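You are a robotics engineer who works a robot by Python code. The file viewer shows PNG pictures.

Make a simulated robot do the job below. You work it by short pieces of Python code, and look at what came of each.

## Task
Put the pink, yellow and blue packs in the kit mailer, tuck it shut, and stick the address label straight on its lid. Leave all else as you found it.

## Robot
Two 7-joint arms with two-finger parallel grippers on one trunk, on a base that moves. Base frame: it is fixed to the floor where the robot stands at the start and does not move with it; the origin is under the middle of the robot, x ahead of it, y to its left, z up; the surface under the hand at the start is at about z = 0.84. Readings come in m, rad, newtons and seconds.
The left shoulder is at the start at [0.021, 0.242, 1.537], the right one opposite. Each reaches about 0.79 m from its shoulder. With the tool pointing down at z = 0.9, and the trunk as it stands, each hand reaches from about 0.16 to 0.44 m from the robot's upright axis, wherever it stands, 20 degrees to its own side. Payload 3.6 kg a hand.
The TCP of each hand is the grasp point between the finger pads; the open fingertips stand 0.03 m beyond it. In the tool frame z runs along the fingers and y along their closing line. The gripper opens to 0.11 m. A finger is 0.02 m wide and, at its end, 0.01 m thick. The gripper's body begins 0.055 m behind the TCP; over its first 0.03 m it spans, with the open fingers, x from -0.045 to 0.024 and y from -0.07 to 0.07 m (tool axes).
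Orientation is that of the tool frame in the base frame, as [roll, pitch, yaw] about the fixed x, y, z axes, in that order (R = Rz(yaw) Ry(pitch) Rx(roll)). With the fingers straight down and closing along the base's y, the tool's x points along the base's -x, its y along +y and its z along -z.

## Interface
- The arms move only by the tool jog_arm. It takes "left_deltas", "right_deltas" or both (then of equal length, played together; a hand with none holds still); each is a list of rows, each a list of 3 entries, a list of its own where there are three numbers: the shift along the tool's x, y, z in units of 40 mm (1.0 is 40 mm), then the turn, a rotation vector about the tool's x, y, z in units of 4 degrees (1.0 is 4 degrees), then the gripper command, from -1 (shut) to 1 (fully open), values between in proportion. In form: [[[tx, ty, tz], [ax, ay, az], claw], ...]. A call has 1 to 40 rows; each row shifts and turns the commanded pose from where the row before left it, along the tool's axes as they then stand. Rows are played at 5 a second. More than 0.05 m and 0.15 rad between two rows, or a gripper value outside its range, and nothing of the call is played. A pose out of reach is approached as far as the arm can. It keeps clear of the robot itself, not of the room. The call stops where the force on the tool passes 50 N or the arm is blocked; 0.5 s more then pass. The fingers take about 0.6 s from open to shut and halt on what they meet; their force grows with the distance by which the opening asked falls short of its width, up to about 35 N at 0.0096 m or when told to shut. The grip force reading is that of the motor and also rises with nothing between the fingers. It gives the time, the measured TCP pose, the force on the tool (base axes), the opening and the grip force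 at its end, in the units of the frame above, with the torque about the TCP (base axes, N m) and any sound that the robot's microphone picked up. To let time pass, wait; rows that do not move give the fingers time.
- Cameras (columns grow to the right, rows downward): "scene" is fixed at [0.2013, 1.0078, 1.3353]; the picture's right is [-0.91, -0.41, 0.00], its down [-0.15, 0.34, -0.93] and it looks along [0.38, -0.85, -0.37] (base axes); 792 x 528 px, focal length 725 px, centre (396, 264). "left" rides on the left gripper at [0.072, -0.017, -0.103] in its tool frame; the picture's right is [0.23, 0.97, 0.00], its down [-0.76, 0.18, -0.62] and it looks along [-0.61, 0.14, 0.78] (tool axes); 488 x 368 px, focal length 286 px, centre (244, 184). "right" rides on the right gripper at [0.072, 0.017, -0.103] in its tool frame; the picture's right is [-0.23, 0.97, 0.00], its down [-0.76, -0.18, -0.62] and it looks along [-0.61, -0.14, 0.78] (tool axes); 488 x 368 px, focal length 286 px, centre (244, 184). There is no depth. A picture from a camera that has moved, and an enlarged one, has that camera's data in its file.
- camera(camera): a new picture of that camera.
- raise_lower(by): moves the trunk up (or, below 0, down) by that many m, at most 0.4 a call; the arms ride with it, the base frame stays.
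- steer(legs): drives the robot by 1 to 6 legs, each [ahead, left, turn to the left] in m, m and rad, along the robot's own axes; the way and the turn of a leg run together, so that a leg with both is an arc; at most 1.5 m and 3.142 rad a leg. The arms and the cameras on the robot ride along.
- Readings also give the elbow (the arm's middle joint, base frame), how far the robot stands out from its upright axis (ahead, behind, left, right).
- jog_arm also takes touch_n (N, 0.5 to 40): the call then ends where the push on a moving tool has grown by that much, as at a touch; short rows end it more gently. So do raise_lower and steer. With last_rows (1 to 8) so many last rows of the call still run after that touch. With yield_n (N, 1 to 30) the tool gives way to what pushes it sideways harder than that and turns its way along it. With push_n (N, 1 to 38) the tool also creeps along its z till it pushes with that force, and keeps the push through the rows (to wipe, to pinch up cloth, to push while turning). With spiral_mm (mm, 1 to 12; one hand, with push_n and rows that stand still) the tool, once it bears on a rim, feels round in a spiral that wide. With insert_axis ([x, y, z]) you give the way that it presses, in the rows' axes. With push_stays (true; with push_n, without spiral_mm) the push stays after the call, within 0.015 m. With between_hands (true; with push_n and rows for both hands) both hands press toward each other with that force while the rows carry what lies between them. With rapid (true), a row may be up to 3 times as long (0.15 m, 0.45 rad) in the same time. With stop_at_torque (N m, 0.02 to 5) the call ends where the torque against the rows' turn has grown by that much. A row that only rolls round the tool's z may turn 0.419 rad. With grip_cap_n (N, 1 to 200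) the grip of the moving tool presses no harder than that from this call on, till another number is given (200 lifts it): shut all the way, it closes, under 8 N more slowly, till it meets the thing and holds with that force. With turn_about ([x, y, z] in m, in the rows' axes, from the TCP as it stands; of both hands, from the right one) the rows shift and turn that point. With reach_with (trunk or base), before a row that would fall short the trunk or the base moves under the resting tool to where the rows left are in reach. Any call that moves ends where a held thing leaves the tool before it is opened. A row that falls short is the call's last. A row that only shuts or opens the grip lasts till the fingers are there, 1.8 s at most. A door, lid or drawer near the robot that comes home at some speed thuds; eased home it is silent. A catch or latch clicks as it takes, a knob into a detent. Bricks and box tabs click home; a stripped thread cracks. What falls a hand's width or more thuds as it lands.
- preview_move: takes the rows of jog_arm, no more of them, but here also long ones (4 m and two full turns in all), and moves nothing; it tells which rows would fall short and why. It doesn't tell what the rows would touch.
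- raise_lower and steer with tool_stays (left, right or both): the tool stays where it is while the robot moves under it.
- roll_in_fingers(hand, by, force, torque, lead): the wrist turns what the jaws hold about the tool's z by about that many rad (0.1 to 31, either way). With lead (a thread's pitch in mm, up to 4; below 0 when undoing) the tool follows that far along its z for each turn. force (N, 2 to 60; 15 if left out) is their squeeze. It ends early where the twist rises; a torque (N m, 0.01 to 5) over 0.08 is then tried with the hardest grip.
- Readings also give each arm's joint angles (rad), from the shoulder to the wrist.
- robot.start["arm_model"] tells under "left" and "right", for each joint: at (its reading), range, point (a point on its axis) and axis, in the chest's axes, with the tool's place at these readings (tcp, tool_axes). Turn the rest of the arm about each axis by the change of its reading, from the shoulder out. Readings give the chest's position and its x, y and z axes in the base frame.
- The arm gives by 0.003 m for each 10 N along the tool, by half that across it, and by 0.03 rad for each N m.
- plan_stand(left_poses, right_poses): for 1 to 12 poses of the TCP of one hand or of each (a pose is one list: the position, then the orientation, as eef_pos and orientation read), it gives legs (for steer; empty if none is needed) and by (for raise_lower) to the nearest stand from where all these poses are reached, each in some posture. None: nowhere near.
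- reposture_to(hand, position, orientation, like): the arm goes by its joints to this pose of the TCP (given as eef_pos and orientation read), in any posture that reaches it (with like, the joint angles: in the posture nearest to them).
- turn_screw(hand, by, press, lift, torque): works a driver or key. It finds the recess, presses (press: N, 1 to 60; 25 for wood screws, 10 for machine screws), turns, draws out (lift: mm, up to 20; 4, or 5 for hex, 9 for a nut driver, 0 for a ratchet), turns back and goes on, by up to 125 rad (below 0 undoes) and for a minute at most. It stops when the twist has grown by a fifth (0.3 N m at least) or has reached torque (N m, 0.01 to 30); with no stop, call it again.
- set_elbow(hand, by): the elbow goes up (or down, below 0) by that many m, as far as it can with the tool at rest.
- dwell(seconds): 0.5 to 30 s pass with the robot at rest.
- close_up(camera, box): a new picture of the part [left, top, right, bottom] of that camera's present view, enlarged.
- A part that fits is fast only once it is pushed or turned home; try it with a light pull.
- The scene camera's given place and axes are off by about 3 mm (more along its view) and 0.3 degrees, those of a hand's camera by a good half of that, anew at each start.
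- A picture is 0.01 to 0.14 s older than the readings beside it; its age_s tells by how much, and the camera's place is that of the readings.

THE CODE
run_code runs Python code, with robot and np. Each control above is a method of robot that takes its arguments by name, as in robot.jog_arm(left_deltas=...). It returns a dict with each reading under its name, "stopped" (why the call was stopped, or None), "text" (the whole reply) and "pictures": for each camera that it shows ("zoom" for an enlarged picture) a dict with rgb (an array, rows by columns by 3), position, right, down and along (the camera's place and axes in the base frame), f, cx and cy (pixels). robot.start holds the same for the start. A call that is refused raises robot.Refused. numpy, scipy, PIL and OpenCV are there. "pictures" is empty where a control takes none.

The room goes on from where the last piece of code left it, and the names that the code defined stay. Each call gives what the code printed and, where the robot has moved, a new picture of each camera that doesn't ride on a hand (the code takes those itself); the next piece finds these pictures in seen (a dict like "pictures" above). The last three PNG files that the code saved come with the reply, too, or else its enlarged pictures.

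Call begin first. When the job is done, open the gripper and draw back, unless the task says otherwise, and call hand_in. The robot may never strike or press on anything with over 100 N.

Request:
begin()

```text
The code runs in /workdir/runs/start0.
time_s: 0.0
left_eef_pos: [0.3187, 0.5916, 1.1669]
left_orientation: [-3.141, 0.001, -3.141]
left_force: [0.5, 0.2, -0.2]
left_torque: [0.02, -0.02, 0.03]
left_grip_width: 0.1101
left_grasp_force: 0.1
left_joint angles: [-0.07, 1.206, -0.07, 1.426, 1.724, -1.656, 0.387]
left_elbow: [0.0423, 0.5322, 1.4247]
right_eef_pos: [0.3819, -0.1547, 1.0764]
right_orientation: [3.14, 0.001, 3.141]
right_force: [0.1, 0.0, 0.8]
right_torque: [0.0, 0.02, -0.01]
right_grip_width: 0.1099
right_grasp_force: 0.1
right_joint angles: [1.08, 0.562, -1.782, 1.609, -2.428, 1.347, -2.323]
right_elbow: [0.2635, -0.384, 1.3986]
trunk travel left (down, up): [-0.65, 0.113]
robot x, y, heading: [0.0027, 0.0013, -0.001]
stands out: [0.441, 0.284, 0.661, 0.454]
chest position: [0.0012, 0.0001, 1.5373]
chest axes: [[1.0, 0.0, -0.0033], [0.0, 1.0, -0.0002], [0.0033, 0.0002, 1.0]]
at 0 s; pictures: scene
```

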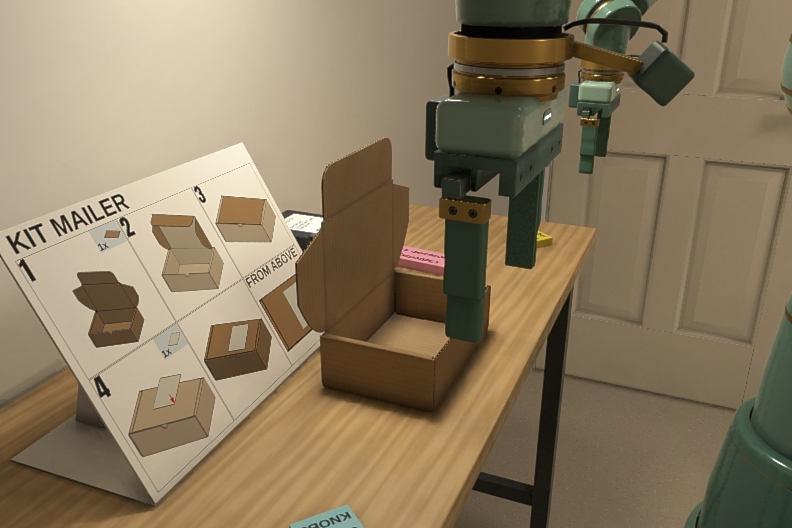

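```python
from PIL import Image
import os
print(robot.start.keys())
def save(p,name):
    Image.fromarray(np.asarray(p['rgb']).astype(np.uint8)).save(name)
r=robot.camera(camera='left'); L0=r['pictures']['left']; save(L0,'l.png')
r=robot.camera(camera='right'); R0=r['pictures']['right']; save(R0,'r.png')
r=robot.close_up(camera='scene',box=[0,130,330,510]); save(r['pictures']['zoom'],'z.png')
print({k:v for k,v in L0.items() if k!='rgb'})
print(robot.start['arm_model'])
```

```text
dict_keys(['stopped', 'text', 'time_s', 'left_eef_pos', 'left_orientation', 'left_force', 'left_torque', 'left_grip_width', 'left_grasp_force', 'left_joint angles', 'left_elbow', 'right_eef_pos', 'right_orientation', 'right_force', 'right_torque', 'right_grip_width', 'right_grasp_force', 'right_joint angles', 'right_elbow', 'trunk travel left (down, up)', 'robot x, y, heading', 'stands out', 'chest position', 'chest axes', 'pictures', 'arm_model'])
{'position': array([0.2457, 0.5749, 1.2718]), 'right': array([-2.279e-01,  9.737e-01, -1.000e-04]), 'down': array([0.7627, 0.1787, 0.6216]), 'along': array([ 0.6053,  0.1416, -0.7833]), 'f': 286.2, 'cx': 244.0, 'cy': 184.0, 'age_s': 0.044}
{'left': {'at': [-0.06912, 1.20672, -0.06999, 1.42646, 1.72491, -1.65579, 0.38799], 'range': [[-1.15192, 2.96706], [-0.40143, 2.56563], [-2.56563, 2.56563], [0.03491, 2.51327], [-2.86234, 2.86234], [-2.86234, 2.86234], [-3.00197, 3.00197]], 'point': [[0.0195, 0.1734, 0.0003], [0.0195, 0.2415, 0.0003], [0.0172, 0.3289, -0.0329], [0.0408, 0.5323, -0.1144], [0.1259, 0.5695, -0.141], [0.3173, 0.591, -0.1769], [0.3174, 0.591, -0.2319]], 'axis': [[0.0, -1.0, -0.0002], [0.9976, 0.0, -0.0688], [0.0245, -0.9345, 0.355], [-0.1339, -0.355, -0.9252], [-0.9769, -0.1097, 0.1835], [-0.3282, -0.8021, 0.4989], [-0.003, -0.0004, 1.0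]], 'slides': [False, False, False, False, False, False, False], 'tcp': [0.3178, 0.5911, -0.3669], 'tool_axes': [[-1.0, -0.0011, -0.003], [-0.0011, 1.0, 0.0004], [0.003, 0.0004, -1.0]]}, 'right': {'at': [1.07966, 0.56182, -1.78216, 1.60919, -2.42793, 1.34792, -2.32234], 'range': [[-1.15192, 2.96706], [-0.40143, 2.56563], [-2.56563, 2.56563], [0.03491, 2.51327], [-2.86234, 2.86234], [-2.86234, 2.86234], [-3.00197, 3.00197]], 'point': [[0.0195, -0.1739, 0.0002], [0.0195, -0.242, 0.0002], [0.0894, -0.2918, -0.0371], [0.2629, -0.384, -0.1368], [0.3156, -0.3206, -0.1871], [0.3806, -0.1546, -0.2684], [0.3807, -0.1546, -0.3234]], 'axis': [[0.0, -1.0, -0.0002], [-0.4714, 0.0001, -0.8819], [0.7463, -0.5327, -0.399], [0.5594, 0.1774, 0.8097], [0.3317, 0.8473, -0.4148], [-0.6309, 0.5915, -0.5021], [0.0031, 0.0001, -1.0]], 'slides': [False, False, False, False, False, False, False], 'tcp': [0.3812, -0.1546, -0.4584], 'tool_axes': [[-1.0, 0.0003, -0.0031], [0.0003, 1.0, 0.0001], [0.0031, 0.0001, -1.0]]}}
at 0 s; pictures: l.png, r.png, z.png
```

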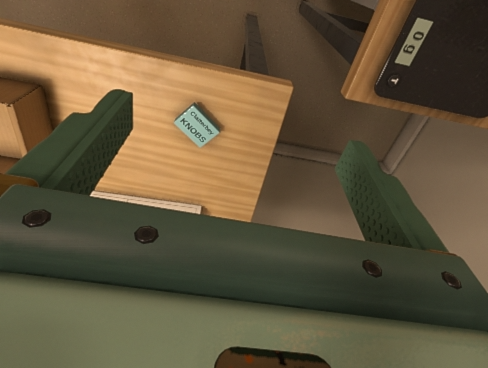

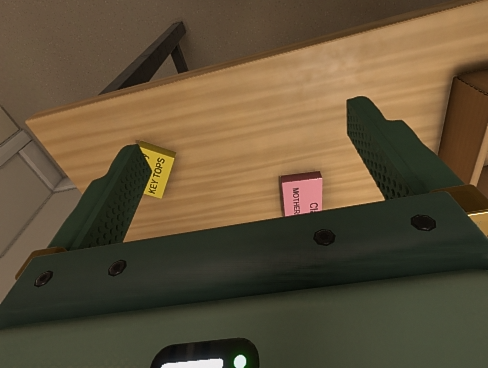

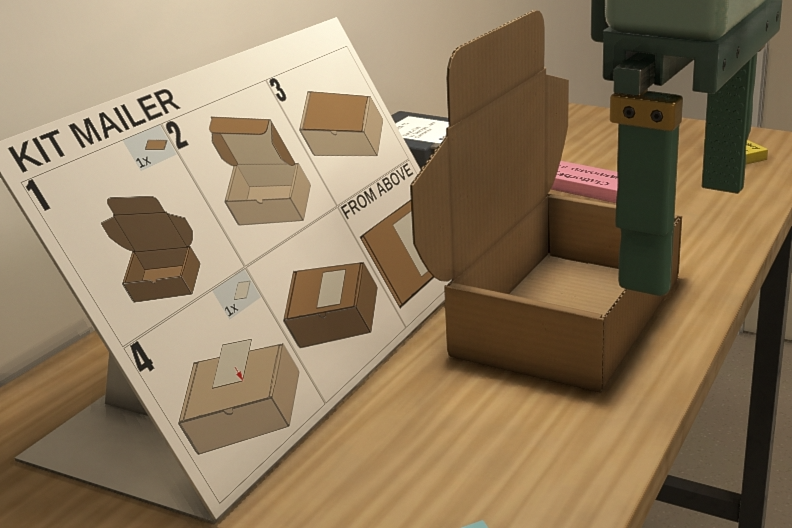

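```python
r=robot.close_up(camera='scene',box=[60,180,290,360]); save(r['pictures']['zoom'],'z1.png')
r=robot.close_up(camera='scene',box=[110,260,340,470]); save(r['pictures']['zoom'],'z2.png')
r=robot.close_up(camera='scene',box=[260,120,610,430]); save(r['pictures']['zoom'],'z3.png')
S0=robot.start['pictures']['scene']
print({k:v for k,v in S0.items() if k!='rgb'})
```

```text
{'position': array([0.2013, 1.0078, 1.3353]), 'right': array([-0.9115, -0.4113,  0.    ]), 'down': array([-0.1533,  0.3397, -0.9279]), 'along': array([ 0.3817, -0.8458, -0.3727]), 'f': 725.3, 'cx': 396.0, 'cy': 264.0, 'age_s': 0.023}
at 0 s; pictures: z1.png, z2.png, z3.png
```

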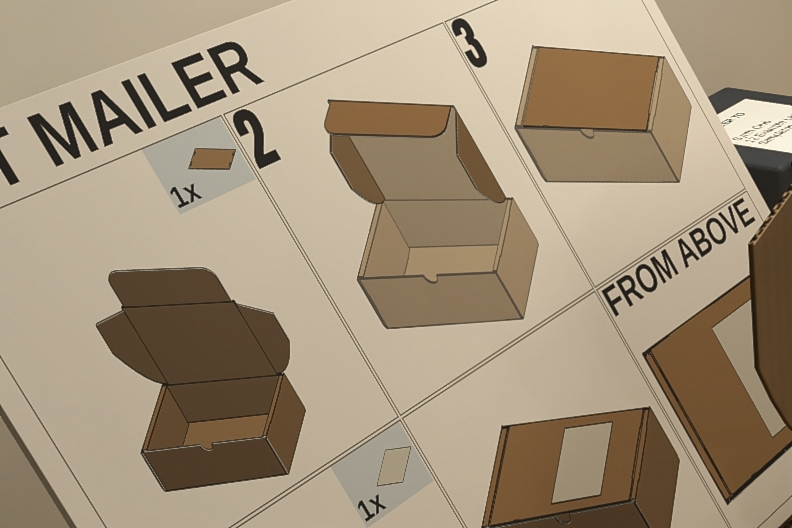

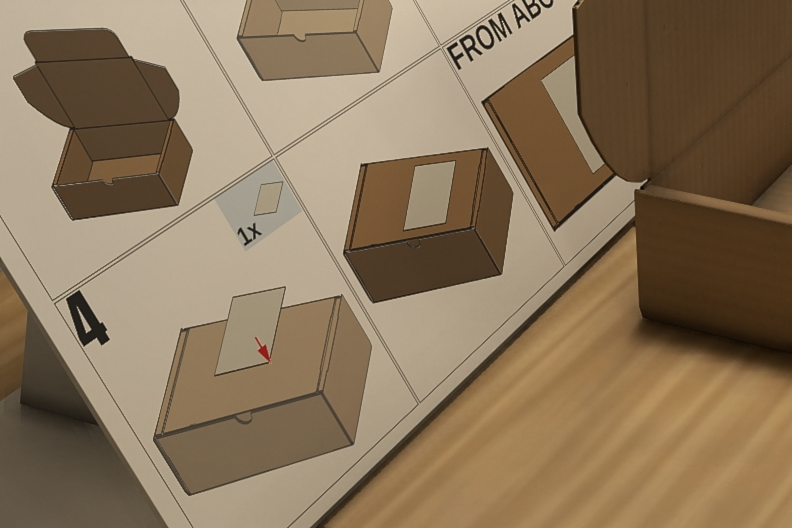

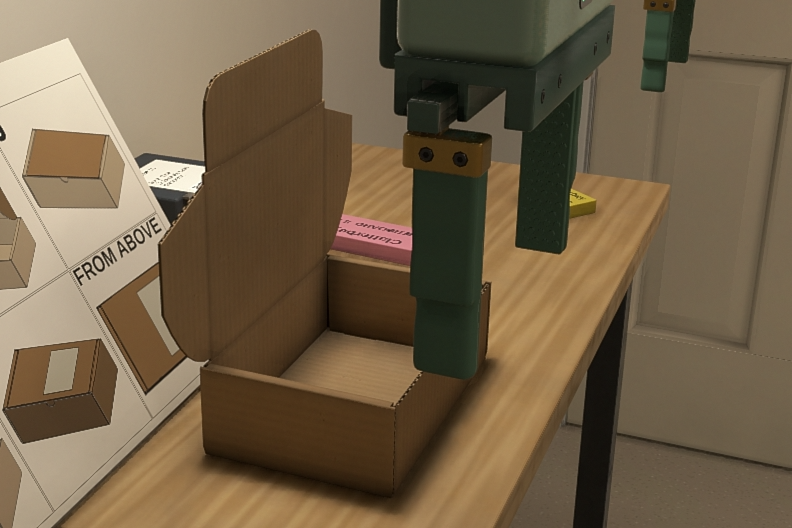

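```python
from scipy.spatial.transform import Rotation as Rot
import cv2, time
np.set_printoptions(precision=4,suppress=True,linewidth=150)
def ray(p,u,v):
    d=np.array(p['along'])+np.array(p['right'])*(u-p['cx'])/p['f']+np.array(p['down'])*(v-p['cy'])/p['f']
    return np.array(p['position']),d/np.linalg.norm(d)
def onz(p,u,v,z=0.84):
    o,d=ray(p,u,v); return o+d*(z-o[2])/d[2]
def proj(p,X):
    X=np.array(X,float)-np.array(p['position'])
    a=X@np.array(p['along'])
    return np.stack([p['cx']+p['f']*(X@np.array(p['right']))/a, p['cy']+p['f']*(X@np.array(p['down']))/a],-1)
def tri(*obs):
    A=np.zeros((3,3));b=np.zeros(3)
    for p,u,v in obs:
        o,d=ray(p,u,v);M=np.eye(3)-np.outer(d,d);A+=M;b+=M@o
    X=np.linalg.solve(A,b)
    return X,[np.round(proj(p,X)-[u,v],1) for p,u,v in obs]
for n,uv in dict(boxBL=(322,387),boxFL=(434,410),blue=(325,520),pink=(420,262),yel=(544,240),tabcorner=(596,228),board1=(155,503),board2=(320,345),disp=(300,235)).items():
    print(n,onz(S0,*uv))
print('blue',onz(L0,197,125,0.855),'tab corner',onz(L0,293,85),onz(L0,252,220))
print('pink',onz(R0,302,195,0.86),'yel',onz(R0,157,170,0.855),'tab',onz(R0,27,120),onz(R0,480,5))
```

```text
boxBL [0.6206 0.3105 0.84  ]
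boxFL [0.4696 0.3005 0.84  ]
blue [0.4961 0.5228 0.84  ]
pink [ 0.6723 -0.1435  0.84  ]
yel [ 0.4921 -0.355   0.84  ]
tabcorner [ 0.4105 -0.4723  0.84  ]
board1 [0.6642 0.5718 0.84  ]
board2 [0.6797 0.2126 0.84  ]
disp [ 0.9517 -0.1802  0.84  ]
blue [0.4677 0.5497 0.855 ] tab corner [0.3765 0.6815 0.84  ] [0.6712 0.692  0.84  ]
pink [ 0.597  -0.1182  0.86  ] yel [ 0.5093 -0.3103  0.855 ] tab [ 0.4066 -0.4488  0.84  ] [0.4015 0.085  0.84  ]
at 0 s; pictures: none, as the robot has not moved
```

```python
ST={'last':robot.start}
GR={'left':1.0,'right':1.0}
def upd(r):
    if 'left_eef_pos' in r: ST['last']=r
    return r
def pose(h):
    r=ST['last']; return np.array(r[h+'_eef_pos'],float),Rot.from_euler('xyz',r[h+'_orientation']).as_matrix()
RD=np.diag([-1.,1,-1])
def Rz(d): return Rot.from_euler('z',d,degrees=True).as_matrix()
def Ry(d): return Rot.from_euler('y',d,degrees=True).as_matrix()
def Rx(d): return Rot.from_euler('x',d,degrees=True).as_matrix()
def g_of(w): return float(np.clip(w/0.055-1,-1,1))
def seg(p0,R0,p1,R1,step=0.03,astep=0.1,n=None):
    rv=Rot.from_matrix(R1@R0.T).as_rotvec()
    if n is None: n=max(1,int(np.ceil(max(np.linalg.norm(p1-p0)/step,np.linalg.norm(rv)/astep)-1e-6)))
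    return [(p0+(p1-p0)*i/n,Rot.from_rotvec(rv*i/n).as_matrix()@R0) for i in range(1,n+1)]
def torows(p,R,path,g):
    rows=[]
    for i,(q,Q) in enumerate(path):
        t=R.T@(q-p)/0.04; a=np.degrees(Rot.from_matrix(R.T@Q).as_rotvec())/4
        gg=g[i] if hasattr(g,'__len__') else g
        rows.append([[float(x) for x in t],[float(x) for x in a],float(gg)]); p,R=q,Q
    return rows
def brief(r,hs=('left','right')):
    s='t=%.1f stopped=%s'%(r.get('time_s',-1),r.get('stopped'))
    for h in hs:
        s+='\n  %s p=%s o=%s F=%s T=%s w=%.4f gf=%.1f'%(h,r[h+'_eef_pos'],np.round(np.degrees(r[h+'_orientation']),1),r[h+'_force'],r[h+'_torque'],r[h+'_grip_width'],r[h+'_grasp_force'])
    for l in r['text'].split('\n'):
        k=l.split(':')[0]
        if k not in robot.start and l.strip() and not l.startswith('at '): s+='\n  | '+l
    print(s)
def mkpath(h,wps,step,astep):
    p,R=pose(h); path=[]; q,Q=p,R
    for w in wps:
        if isinstance(w,tuple) and len(w)==2: q1,Q1=w
        else: q1,Q1=w,None
        q1=q if q1 is None else np.array(q1,float); Q1=Q if Q1 is None else Q1
        path+=seg(q,Q,q1,Q1,step,astep); q,Q=q1,Q1
    return p,R,path
def go(h,*wps,g=None,step=0.03,astep=0.1,quiet=False,**kw):
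    if g is not None: GR[h]=g
    p,R,path=mkpath(h,wps,step,astep)
    rows=torows(p,R,path,GR[h])
    while rows:
        r=upd(robot.jog_arm(**{h+'_deltas':rows[:40]},**kw)); rows=rows[40:]
        if r['stopped']: break
    if not quiet: brief(r,(h,))
    return r
def prev(h,*wps):
    p,R,path=mkpath(h,wps,0.08,0.25)
    r=robot.preview_move(**{h+'_deltas':torows(p,R,path,GR[h])}); print(r['text']); return r
def grip(h,w=None,g=None,n=3,**kw):
    GR[h]=g if g is not None else g_of(w)
    r=upd(robot.jog_arm(**{h+'_deltas':[[[0,0,0],[0,0,0],GR[h]]]*n},**kw)); brief(r,(h,)); return r
def cam(c,name=None,scale=2):
    p=robot.camera(camera=c)['pictures'][c]
    if name:
        im=Image.fromarray(np.asarray(p['rgb']).astype(np.uint8))
        if c!='scene' and scale!=1: im=im.resize((im.width*scale,im.height*scale),Image.LANCZOS)
        im.save(name)
    return p
def zoom(c,box,name=None):
    p=robot.close_up(camera=c,box=[int(b) for b in box])['pictures']['zoom']
    if name: save(p,name)
    return p
prev('left',([0.36,0.3,1.3],RD))
prev('right',([0.45,-0.15,1.3],RD))
```

```text
every row is in reach
every row is in reach
at 0 s; pictures: scene
```

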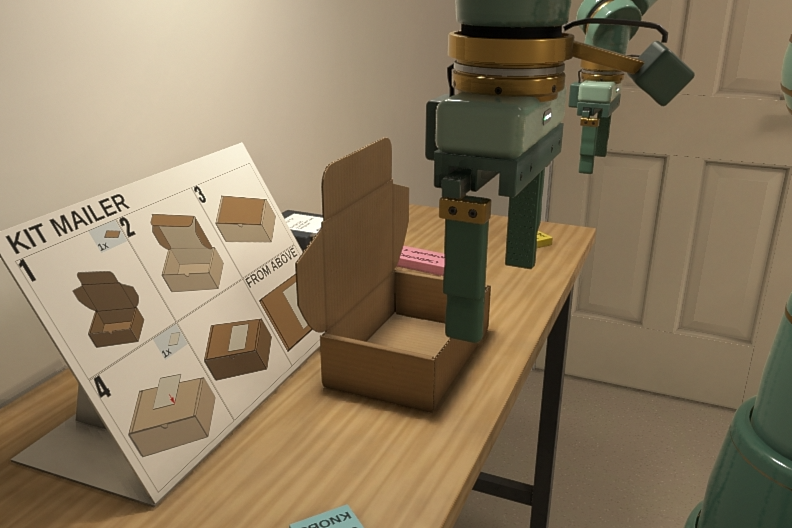

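```python
go('left',([0.40,0.27,1.27],Ry(-12)@RD))
go('right',([0.50,-0.15,1.25],Ry(-15)@RD))
L1=cam('left','l.png');R1=cam('right','r.png')
```

```text
t=2.9 stopped=None
  left p=[0.4018, 0.2686, 1.2733] o=[ 179.6   11.9 -179.9] F=[0.0, 0.0, 0.0] T=[-0.01, 0.03, -0.04] w=0.1101 gf=0.1
  | left joints allow a turn about the tool's z of: [4.712, -1.396]
t=5.2 stopped=None
  right p=[0.5018, -0.1496, 1.2504] o=[-179.8   15.  -179.9] F=[0.2, -0.5, -0.5] T=[0.0, 0.0, -0.01] w=0.1099 gf=0.1
  | right joints allow a turn about the tool's z of: [5.76, -0.698]
at 5 s; pictures: scene, l.png, r.png
```

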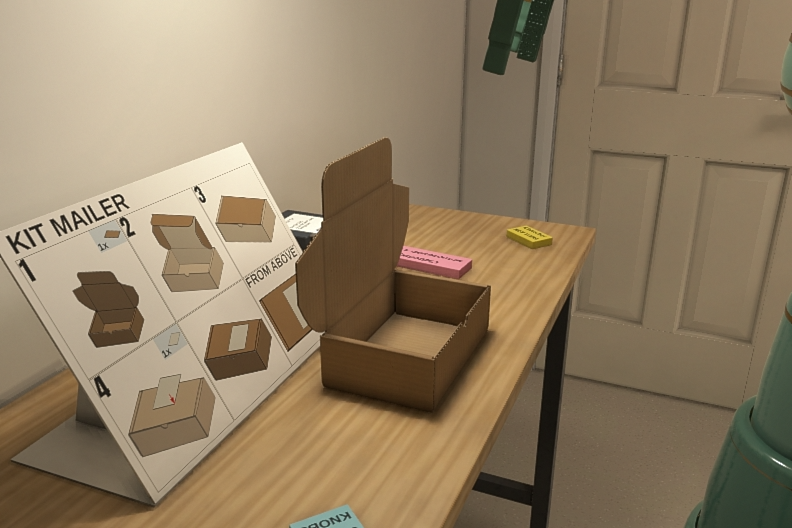

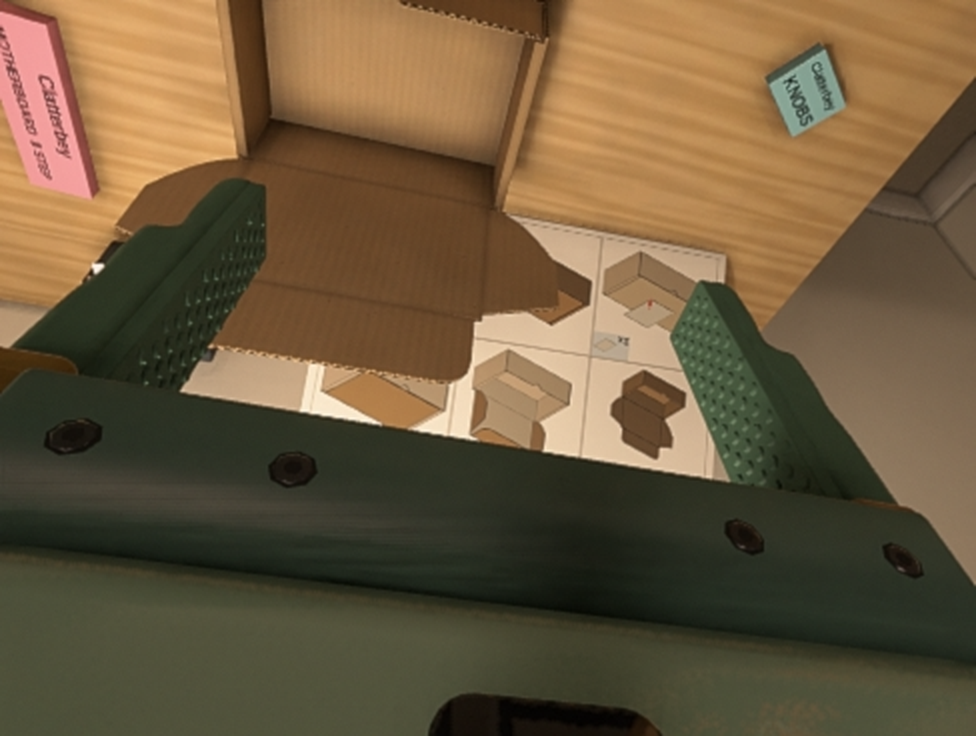

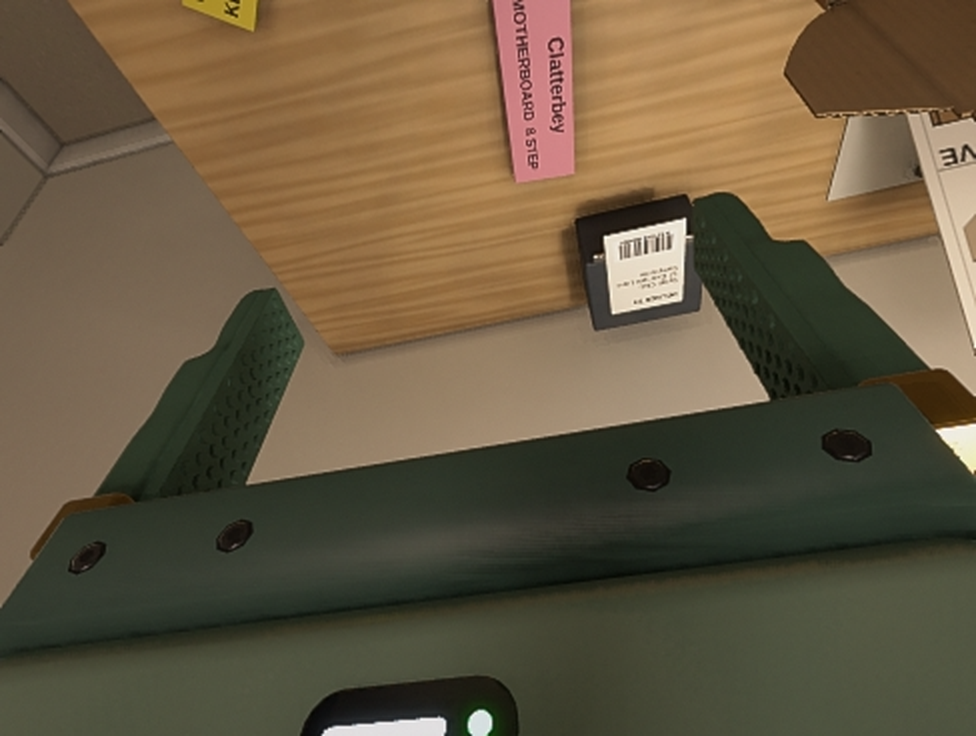

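```python
Z1=zoom('right',[270,80,370,175],'z1.png')
Z2=zoom('scene',[280,125,505,425],'z2.png')
Z3=zoom('left',[50,0,300,200],'z3.png')
for z in (Z1,Z2,Z3): print(z['rgb'].shape,{k:v for k,v in z.items() if k!='rgb'})
```

```text
(368, 488, 3) {'position': array([ 0.4055, -0.1318,  1.3313]), 'right': array([0.2173, 0.9744, 0.0565]), 'down': array([ 0.5738, -0.1744,  0.8001]), 'along': array([ 0.7896, -0.1415, -0.5971]), 'f': 1108.8, 'cx': -50.4, 'cy': 402.9, 'age_s': 0.02}
(528, 792, 3) {'position': array([0.2013, 1.0078, 1.3353]), 'right': array([-0.9115, -0.4113,  0.    ]), 'down': array([-0.1533,  0.3397, -0.9279]), 'along': array([ 0.3817, -0.8458, -0.3727]), 'f': 1276.6, 'cx': 402.2, 'cy': 244.6, 'age_s': 0.044}
(368, 488, 3) {'position': array([0.3092, 0.2528, 1.3588]), 'right': array([-0.2273,  0.9729, -0.0419]), 'down': array([0.6159, 0.1769, 0.7676]), 'along': array([ 0.7543,  0.1486, -0.6394]), 'f': 526.7, 'cx': 371.0, 'cy': 338.6, 'age_s': 0.032}
at 5 s; pictures: z1.png, z2.png, z3.png
```

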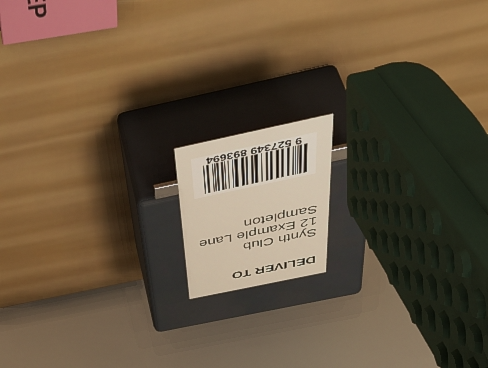

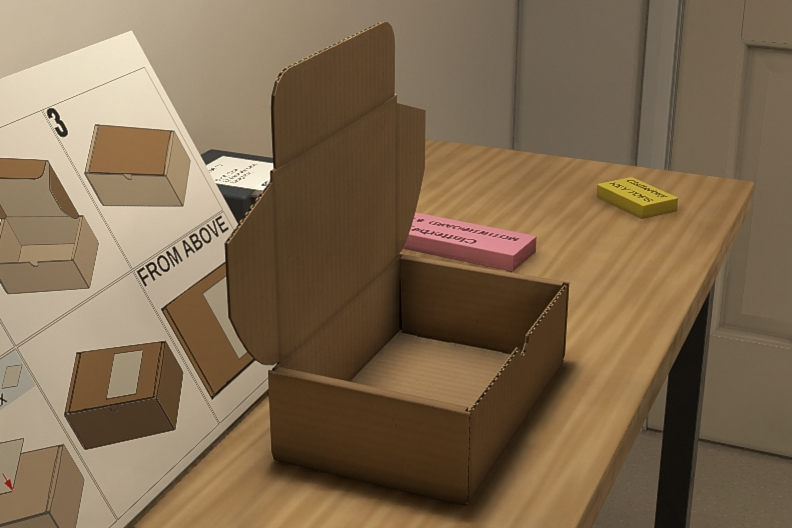

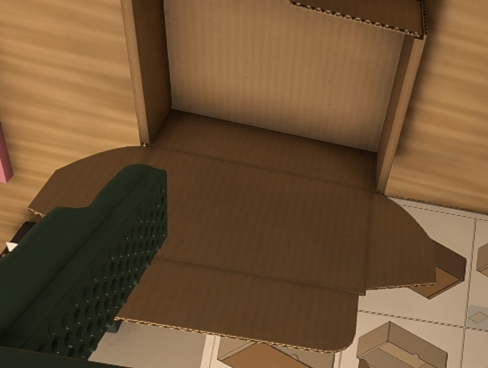

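```python
go('left',([0.42,0.22,1.22],RD))
L2=cam('left','l.png')
go('right',([0.50,-0.08,1.15],Rz(50)@Ry(-10)@RD))
R2=cam('right','r.png')
```

```text
t=6.4 stopped=None
  left p=[0.4189, 0.2194, 1.2191] o=[-179.7    0.1  179.9] F=[-0.2, 0.0, -0.7] T=[0.0, -0.03, 0.01] w=0.1101 gf=0.1
  | left joints allow a turn about the tool's z of: [4.887, -1.396]
t=9.2 stopped=None
  right p=[0.4962, -0.0886, 1.1651] o=[-179.9   10.7 -136.9] F=[1.0, 0.8, -0.1] T=[0.03, 0.05, 0.0] w=0.1099 gf=0.0
  | right hand out of reach, approached as far as the arm can: row 8 (row 8: joint 7 at its end (1 is at the shoulder); short by 0.003 m and 0.017 rad)
  | right joints allow a turn about the tool's z of: [5.934, 0.0]
at 9 s; pictures: scene, l.png, r.png
```

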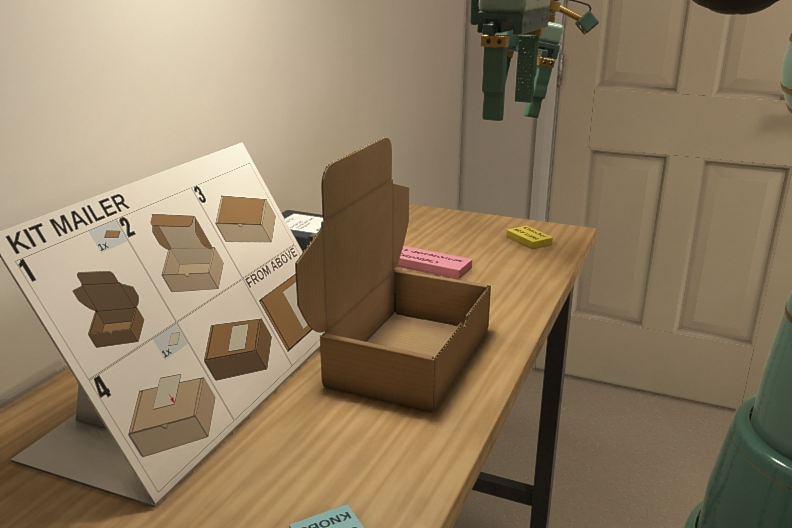

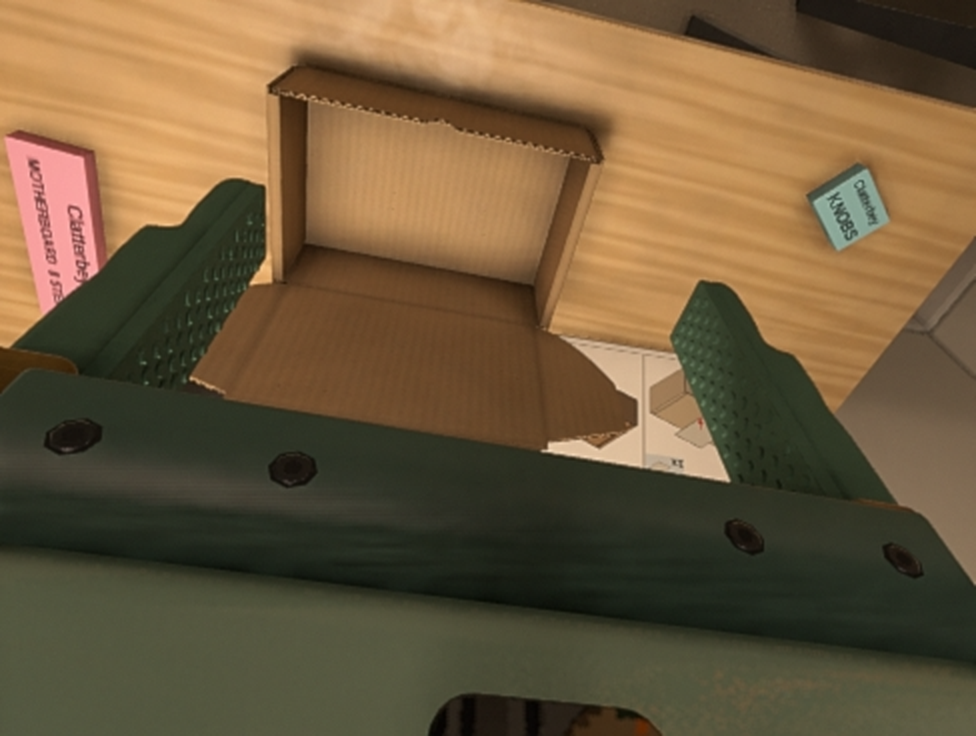

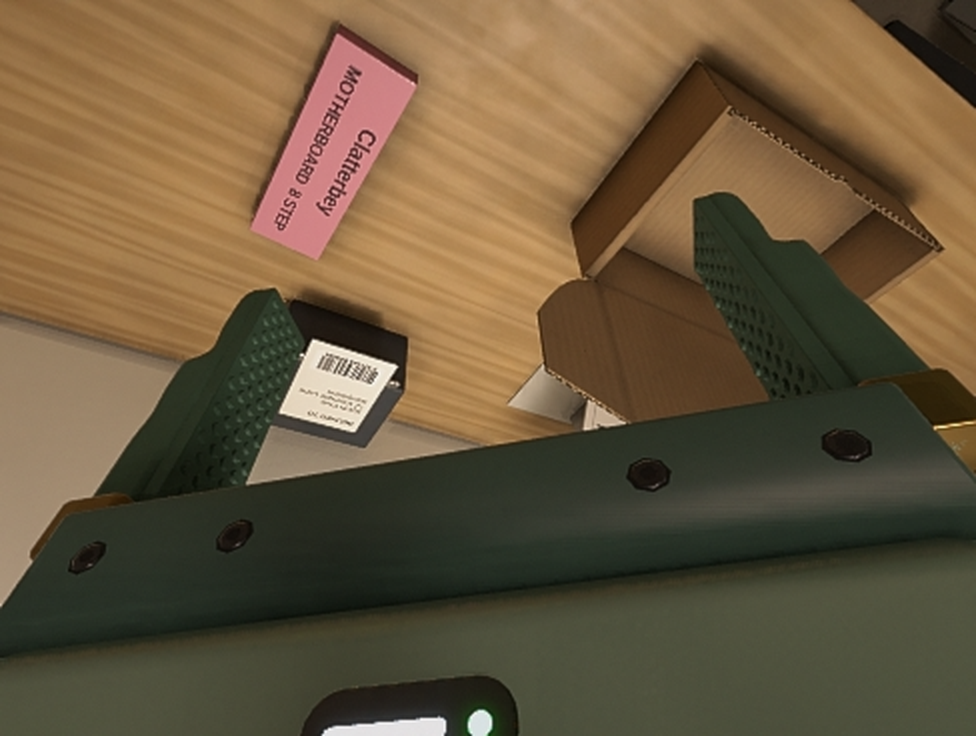

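```python
def h2(p,u,v): return (p,u/2,v/2)
print('front-left top',tri((Z2,469,411),h2(L2,603,160),h2(R2,943,249)))
print('front-right top',tri((Z2,567,283),h2(L2,267,88),h2(R2,731,110)))
print('back-right top',tri((Z2,402,255),h2(L2,274,281),h2(R2,584,276)))
print('back-left top',tri((Z2,271,368),h2(L2,548,330),(Z3,384,194)))
print('front-right bottom',tri((Z2,565,358),h2(L2,297,66),h2(R2,698,60)))
print('front-left bottom',tri((Z2,467,502),h2(L2,590,129)))
print('inner back right floor',tri((Z2,402,331),h2(L2,305,244),h2(R2,623,247)))
print('lid top left',tri((Z2,272,170),(Z3,364,294),h2(L2,548,443)))
print('wing L tip',tri((Z2,226,243),(Z3,436,284),h2(L2,637,425)))
print('wing R tip',tri((Z2,425,109),(Z3,28,208),h2(L2,190,378),h2(R2,545,366)))
print('flap top',tri((Z2,276,80),(Z3,352,342)))
print('pink', tri((Z2,536,236),h2(L2,5,137),h2(R2,337,33)), tri((Z2,514,256),h2(L2,94,155),h2(R2,416,85)))
print('pink', tri(h2(R1,516,182),h2(R2,251,229)), tri(h2(R1,574,174),h2(R2,317,260)))
for a,b in [((175,149),(311,339)),((333,114),(397,366)),((326,272),(356,431)),((189,299),(279,413))]:
    print('label',tri((Z1,*a),h2(R2,*b)))
for a,b in [((836,221),(792,137))]: pass
print('blue',[onz(L2,u/2,v/2,0.86) for u,v in [(863,168),(890,220),(838,250),(812,198)]])
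```

```text
front-left top (array([0.4672, 0.3096, 0.9142]), [array([0.6, 3.2]), array([-2.4,  2.6]), array([ 3.2, -0.7])])
front-right top (array([0.4719, 0.0797, 0.9158]), [array([0.3, 1.4]), array([-0.9,  2.8]), array([ 2.2, -2.1])])
back-right top (array([0.6192, 0.0818, 0.9151]), [array([0.2, 2.7]), array([-1.9,  1.4]), array([ 1.5, -0.2])])
back-left top (array([0.6113, 0.3163, 0.9185]), [array([4.1, 3.3]), array([0.5, 1.2]), array([-1.2,  1.8])])
front-right bottom (array([0.471 , 0.0794, 0.8463]), [array([-0.5,  2.2]), array([-1.9,  1.6]), array([ 2.3, -1.1])])
front-left bottom (array([0.4642, 0.3116, 0.8466]), [array([3.7, 1.4]), array([-0.2,  1.8])])
inner back right floor (array([0.6042, 0.1092, 0.8686]), [array([ 3. , -8.9]), array([6.7, 2.1]), array([-3.5, -4.2])])
lid top left (array([0.6104, 0.304 , 1.0594]), [array([5.6, 6.1]), array([-0.6,  1.1]), array([0.2, 3.6])])
wing L tip (array([0.6077, 0.3685, 1.0314]), [array([6.6, 5.6]), array([ 3.2, -0.2]), array([-1.9,  4. ])])
wing R tip (array([0.6228, 0.0417, 1.0287]), [array([-7.4,  9.1]), array([10.5,  7.1]), array([-17.4,  -6.6]), array([7.5, 5. ])])
flap top (array([0.6084, 0.2978, 1.1193]), [array([5.6, 7.1]), array([-0.4,  8.1])])
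pink (array([ 0.5695, -0.138 ,  0.8623]), [array([0.9, 1.9]), array([-1.6,  1.4]), array([ 1.1, -0.1])]) (array([ 0.5731, -0.0799,  0.859 ]), [array([-0.1,  4.6]), array([-4.6,  2.4]), array([ 3.4, -0.8])])
pink (array([ 0.7571, -0.1526,  0.8417]), [array([ 0.2, -0.1]), array([-0.4, -0.1])]) (array([ 0.7608, -0.0949,  0.8443]), [array([ 0.3, -0.2]), array([-0.4,  0. ])])
label (array([ 0.7994, -0.0781,  0.9003]), [array([-0.8,  0.4]), array([0.2, 0.1])])
label (array([ 0.7922, -0.0011,  0.906 ]), [array([ 0.7, -0.6]), array([-0.3,  0.1])])
label (array([0.9169, 0.0044, 0.8984]), [array([ 1.9, -1.2]), array([-0.6,  0.1])])
label (array([ 0.9064, -0.0766,  0.9088]), [array([ 1. , -0.5]), array([-0.4,  0. ])])
blue [array([0.437 , 0.5321, 0.86  ]), array([0.471 , 0.5821, 0.86  ]), array([0.5061, 0.5558, 0.86  ]), array([0.4687, 0.5063, 0.86  ])]
at 9 s; pictures: none, as the robot has not moved
```

```python
VIEWS=[]
def snap(h,name=None,wait=True):
    if wait: upd(robot.dwell(seconds=0.5))
    r=robot.camera(camera=h); upd(r); p=r['pictures'][h]; p['cam']=h
    if h!='scene': p['tcp'],p['R']=pose(h)
    if name:
        im=Image.fromarray(np.asarray(p['rgb']).astype(np.uint8))
        if h!='scene': im=im.resize((im.width*2,im.height*2),Image.LANCZOS)
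        im.save(name)
    return p
VIEWS.append(snap('left')); VIEWS.append(snap('right'))
for q,Q in [([0.50,-0.15,1.15],Ry(-10)@RD),([0.46,-0.22,1.12],Rz(-30)@RD),([0.44,-0.30,1.10],RD),([0.44,-0.2,1.15],Rz(25)@Ry(-15)@RD),([0.48,-0.10,1.2],Rz(30)@RD)]:
    go('right',(q,Q),quiet=True); VIEWS.append(snap('right'))
go('right',([0.42,-0.25,1.2],RD))
for q,Q in [([0.42,0.30,1.15],Ry(-10)@RD),([0.44,0.45,1.12],Rz(-30)@Ry(-15)@RD),([0.42,0.50,1.08],RD),([0.42,0.36,1.15],Rz(30)@Ry(-15)@RD),([0.45,0.15,1.2],Rz(-30)@RD),([0.42,0.20,1.13],Ry(-5)@RD)]:
    go('left',(q,Q),quiet=True); VIEWS.append(snap('left'))
print(len(VIEWS))
def sheet(ps,name,cols=3):
    ims=[np.asarray(p['rgb']).astype(np.uint8) for p in ps]
    while len(ims)%cols: ims.append(np.zeros_like(ims[0]))
    Image.fromarray(np.vstack([np.hstack(ims[i:i+cols]) for i in range(0,len(ims),cols)])).save(name)
sheet([v for v in VIEWS if v['cam']=='right'],'a.png'); sheet([v for v in VIEWS if v['cam']=='left'][1:],'b.png')
```

```text
t=23.3 stopped=None
  right p=[0.4215, -0.2502, 1.2016] o=[-180.     0.1 -179.8] F=[-0.6, 0.0, 0.0] T=[0.0, -0.03, -0.01] w=0.1099 gf=0.1
  | right joints allow a turn about the tool's z of: [6.109, -0.524]
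13
at 38 s; pictures: scene, a.png, b.png
```

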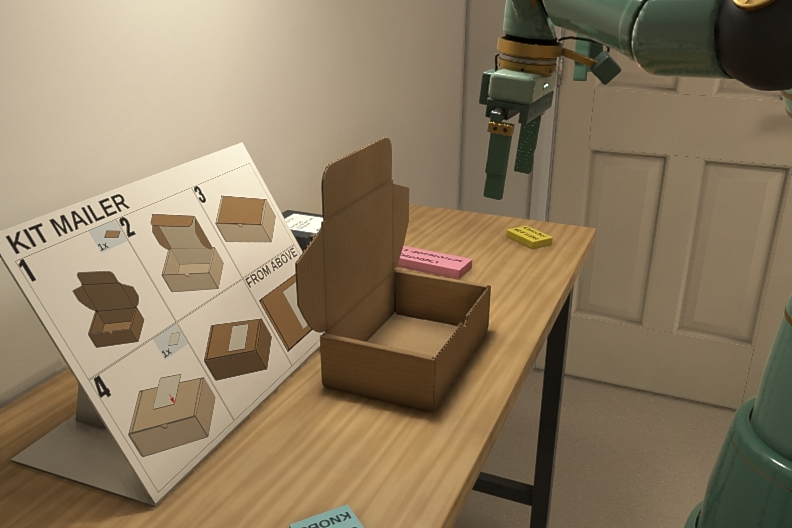

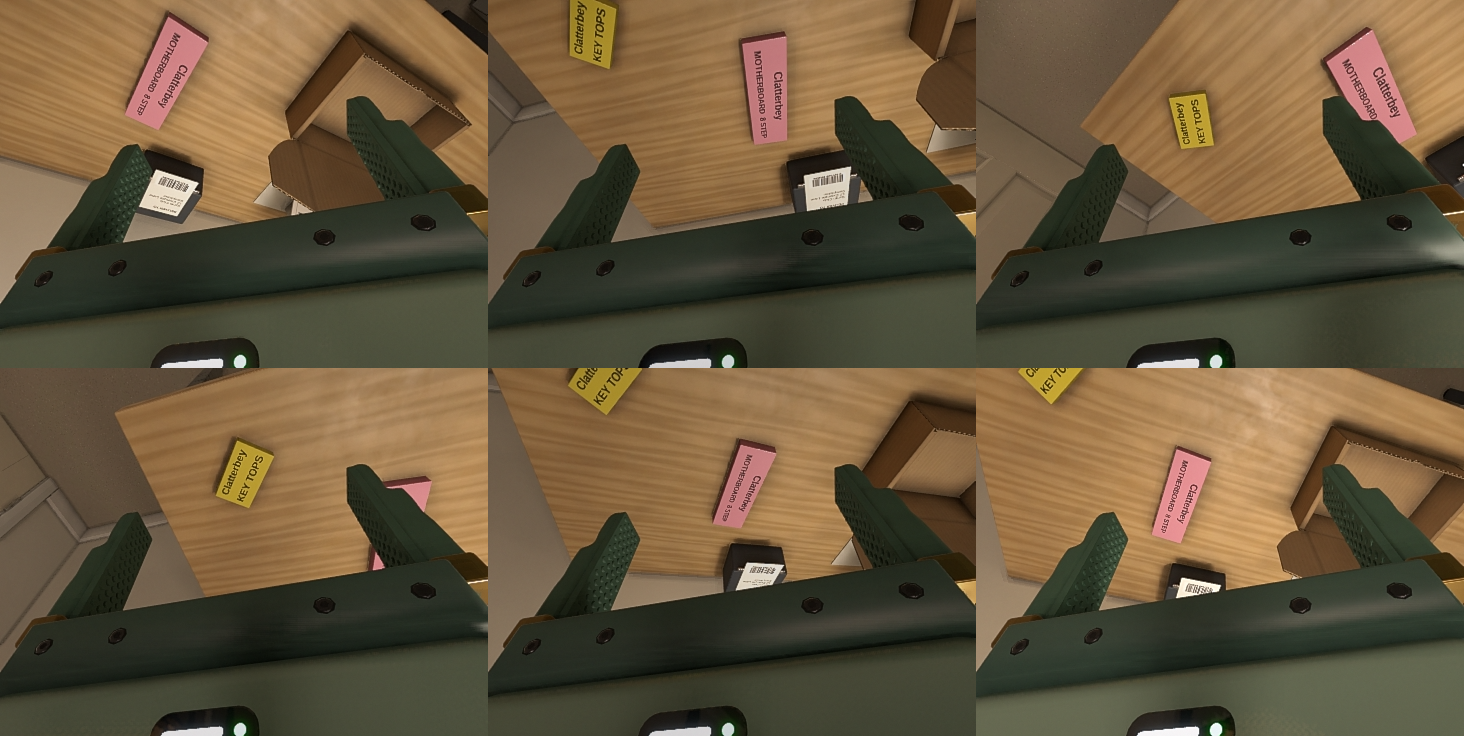

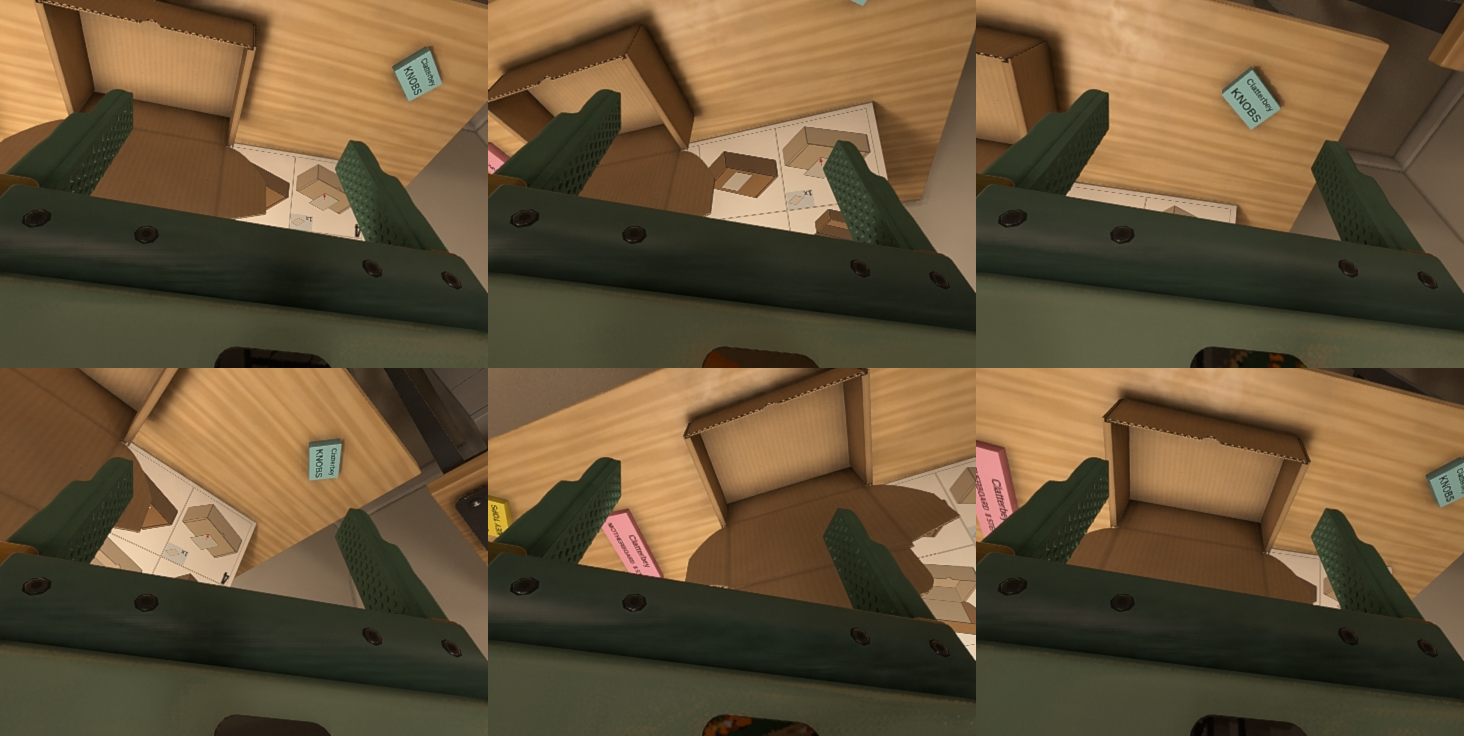

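```python
from scipy.optimize import least_squares
SC=snap('scene',wait=False)
def gmask(h):
    m=np.full((368,488),255,np.uint8)
    if h=='left':
        for P in ([(0,170),(60,115),(110,85),(137,88),(137,135),(95,192),(488,255),(488,368),(0,368)],[(330,165),(348,135),(370,138),(405,175),(460,255),(370,250)]): cv2.fillPoly(m,[np.array(P)],0)
    else:
        for P in ([(0,270),(40,240),(85,178),(120,140),(142,140),(156,172),(128,240),(488,178),(488,368),(0,368)],[(343,95),(368,92),(410,118),(470,185),(380,205),(343,135)]): cv2.fillPoly(m,[np.array(P)],0)
    return cv2.erode(m,np.ones((7,7),np.uint8))
def ortho(p,z,x0=0.38,x1=0.95,y0=-0.45,y1=0.70,res=0.001):
    xs=np.arange(x1,x0,-res); ys=np.arange(y1,y0,-res)
    X,Y=np.meshgrid(xs,ys,indexing='ij'); P=np.stack([X,Y,np.full_like(X,z)],-1)
    uv=proj(p,P).astype(np.float32)-0.5
    im=cv2.remap(np.asarray(p['rgb']).astype(np.uint8),uv[...,0],uv[...,1],cv2.INTER_CUBIC)
    m=gmask(p['cam']) if p.get('cam') in('left','right') and p['f']<290 else np.full(p['rgb'].shape[:2],255,np.uint8)
    mm=cv2.remap(m,uv[...,0],uv[...,1],cv2.INTER_NEAREST)
    mm[((P-p['position'])@p['along'])<0]=0
    return im,mm,xs,ys
ZS=[]
for b in ([390,225,490,290],[495,215,565,260],[270,490,380,528]):
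    z=zoom('scene',b); z['cam']='scene'; ZS.append(z)
ALL=VIEWS+ZS
OR=[ortho(p,0.858) for p in ALL]
def hp(im):
    g=cv2.cvtColor(im,cv2.COLOR_RGB2GRAY).astype(np.float32); return cv2.GaussianBlur(g,(0,0),1.0)
G=[hp(o[0]) for o in OR]; xs,ys=OR[0][2:]
tracks=[]; W=12; S=12
for ref in (0,1,2,4,8,9,12):
    m=cv2.erode(OR[ref][1],np.ones((2*W+1,2*W+1),np.uint8))
    hsv=cv2.cvtColor(OR[ref][0],cv2.COLOR_RGB2HSV)
    reg=np.zeros_like(m)
    for (xa,xb,ya,yb) in [(0.55,0.77,-0.17,-0.06),(0.44,0.57,-0.38,-0.26),(0.42,0.52,0.49,0.60)]:
        reg[np.ix_((xs>xa)&(xs<xb),(ys>ya)&(ys<yb))]=255
    c=cv2.goodFeaturesToTrack(G[ref],40,0.05,10,mask=m&reg)
    if c is None: continue
    for u,v in c[:,0].astype(int):
        T=G[ref][v-W:v+W+1,u-W:u+W+1]; tr=[(ref,proj(ALL[ref],[xs[v],ys[u],0.858]))]
        for j in range(len(ALL)):
            if j==ref or v-W-S<0 or u-W-S<0: continue
            if OR[j][1][v-W:v+W+1,u-W:u+W+1].min()==0: continue
            C=cv2.matchTemplate(G[j][v-W-S:v+W+S+1,u-W-S:u+W+S+1],T,cv2.TM_CCOEFF_NORMED)
            a,b=np.unravel_index(C.argmax(),C.shape)
            if C.max()<0.85 or min(a,b)==0 or a>=C.shape[0]-1 or b>=C.shape[1]-1: continue
            da=0.5*(C[a-1,b]-C[a+1,b])/(C[a-1,b]-2*C[a,b]+C[a+1,b]); db=0.5*(C[a,b-1]-C[a,b+1])/(C[a,b-1]-2*C[a,b]+C[a,b+1])
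            tr.append((j,proj(ALL[j],[xs[v]-(a+da-S)*0.001,ys[u]-(b+db-S)*0.001,0.858])))
        if len(tr)>=3: tracks.append(tr)
print(len(tracks),np.bincount([j for t in tracks for j,_ in t]))
CAL={h:np.zeros(6) for h in('left','right','scene')}
def cal(p,C=None,ex=None):
    C=C or CAL; c=C[p['cam']] if ex is None else C[p['cam']]+ex
    B=np.stack([p['right'],p['down'],p['along']],1); U,_,V=np.linalg.svd(B); B=U@V
    B2=B@Rot.from_rotvec(c[3:]).as_matrix(); q=dict(p); q['position']=p['position']+B@c[:3]; q['right'],q['down'],q['along']=B2.T; return q
def resid(x,ret=False):
    C={h:x[6*i:6*i+6] for i,h in enumerate(('left','right','scene'))}
    Ps=[cal(p,C) for p in ALL]; out=[];XS=[]
    for t in tracks:
        A=np.zeros((3,3));b=np.zeros(3)
        for j,uv in t:
            o,d=ray(Ps[j],*uv);M=np.eye(3)-np.outer(d,d);A+=M;b+=M@o
        X=np.linalg.solve(A,b);XS.append(X)
        for j,uv in t: out.append((proj(Ps[j],X)-uv)*(286/Ps[j]['f'])*(2 if j>=len(VIEWS) else 1))
    out=np.array(out)
    if ret: return out,np.array(XS)
    pr=x/np.array(([0.0017]*3+[0.003]*3)*2+[0.003,0.003,0.005]+[0.005]*3)
    return np.r_[out.ravel()/0.5,pr]
o,_=resid(np.zeros(18),True); print('before',np.sqrt((o**2).mean()),np.median(abs(o)))
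s=least_squares(resid,np.zeros(18),loss='soft_l1',x_scale=0.002,max_nfev=15)
o,XS=resid(s.x,True); print('after',np.sqrt((o**2).mean()),np.median(abs(o))); print(s.x.reshape(3,6))
for n,m in dict(pink=(XS[:,1]>-0.2)&(XS[:,1]<0),yel=XS[:,1]<-0.2,blue=XS[:,1]>0.4).items(): print(n,m.sum(),np.percentile(XS[m,2],[25,50,75]))
js=np.array([j for t in tracks for j,_ in t])
for j in range(len(ALL)):
    if (js==j).any(): print(j,ALL[j]['cam'],np.median(o[js==j],0))
```

```text
122 [64 59 83 56 28 69 67 37  8 31 37 27 31  0 11  4]
before 0.7512264293783338 0.46605674505907224
after 0.35295232936246296 0.1690830451171202
[[ 0.0063 -0.0101 -0.0001 -0.0188 -0.005  -0.0055]
 [ 0.0009 -0.0044 -0.0018 -0.0058  0.0061 -0.0064]
 [ 0.0003  0.0062 -0.0027 -0.0034 -0.0024 -0.004 ]]
pink 59 [0.8549 0.8552 0.8555]
yel 26 [0.851  0.8514 0.8516]
blue 37 [0.8399 0.8495 0.85  ]
0 left [-0.0248 -0.0896]
1 right [ 0.0846 -0.1838]
2 right [-0.0983  0.3315]
3 right [-0.0672 -0.2974]
4 right [-0.0288  0.408 ]
5 right [ 0.1369 -0.1756]
6 right [-0.0415  0.1348]
7 left [-0.6438  0.4546]
8 left [ 0.1134 -0.4893]
9 left [ 0.3986 -0.0969]
10 left [ 0.0004 -0.3167]
11 left [-0.0293  0.0125]
12 left [0.6081 0.1821]
14 scene [-0.0195 -0.0241]
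15 scene [0.1411 0.2858]
at 38 s; pictures: 064_zoom.png, 065_zoom.png, 066_zoom.png
```

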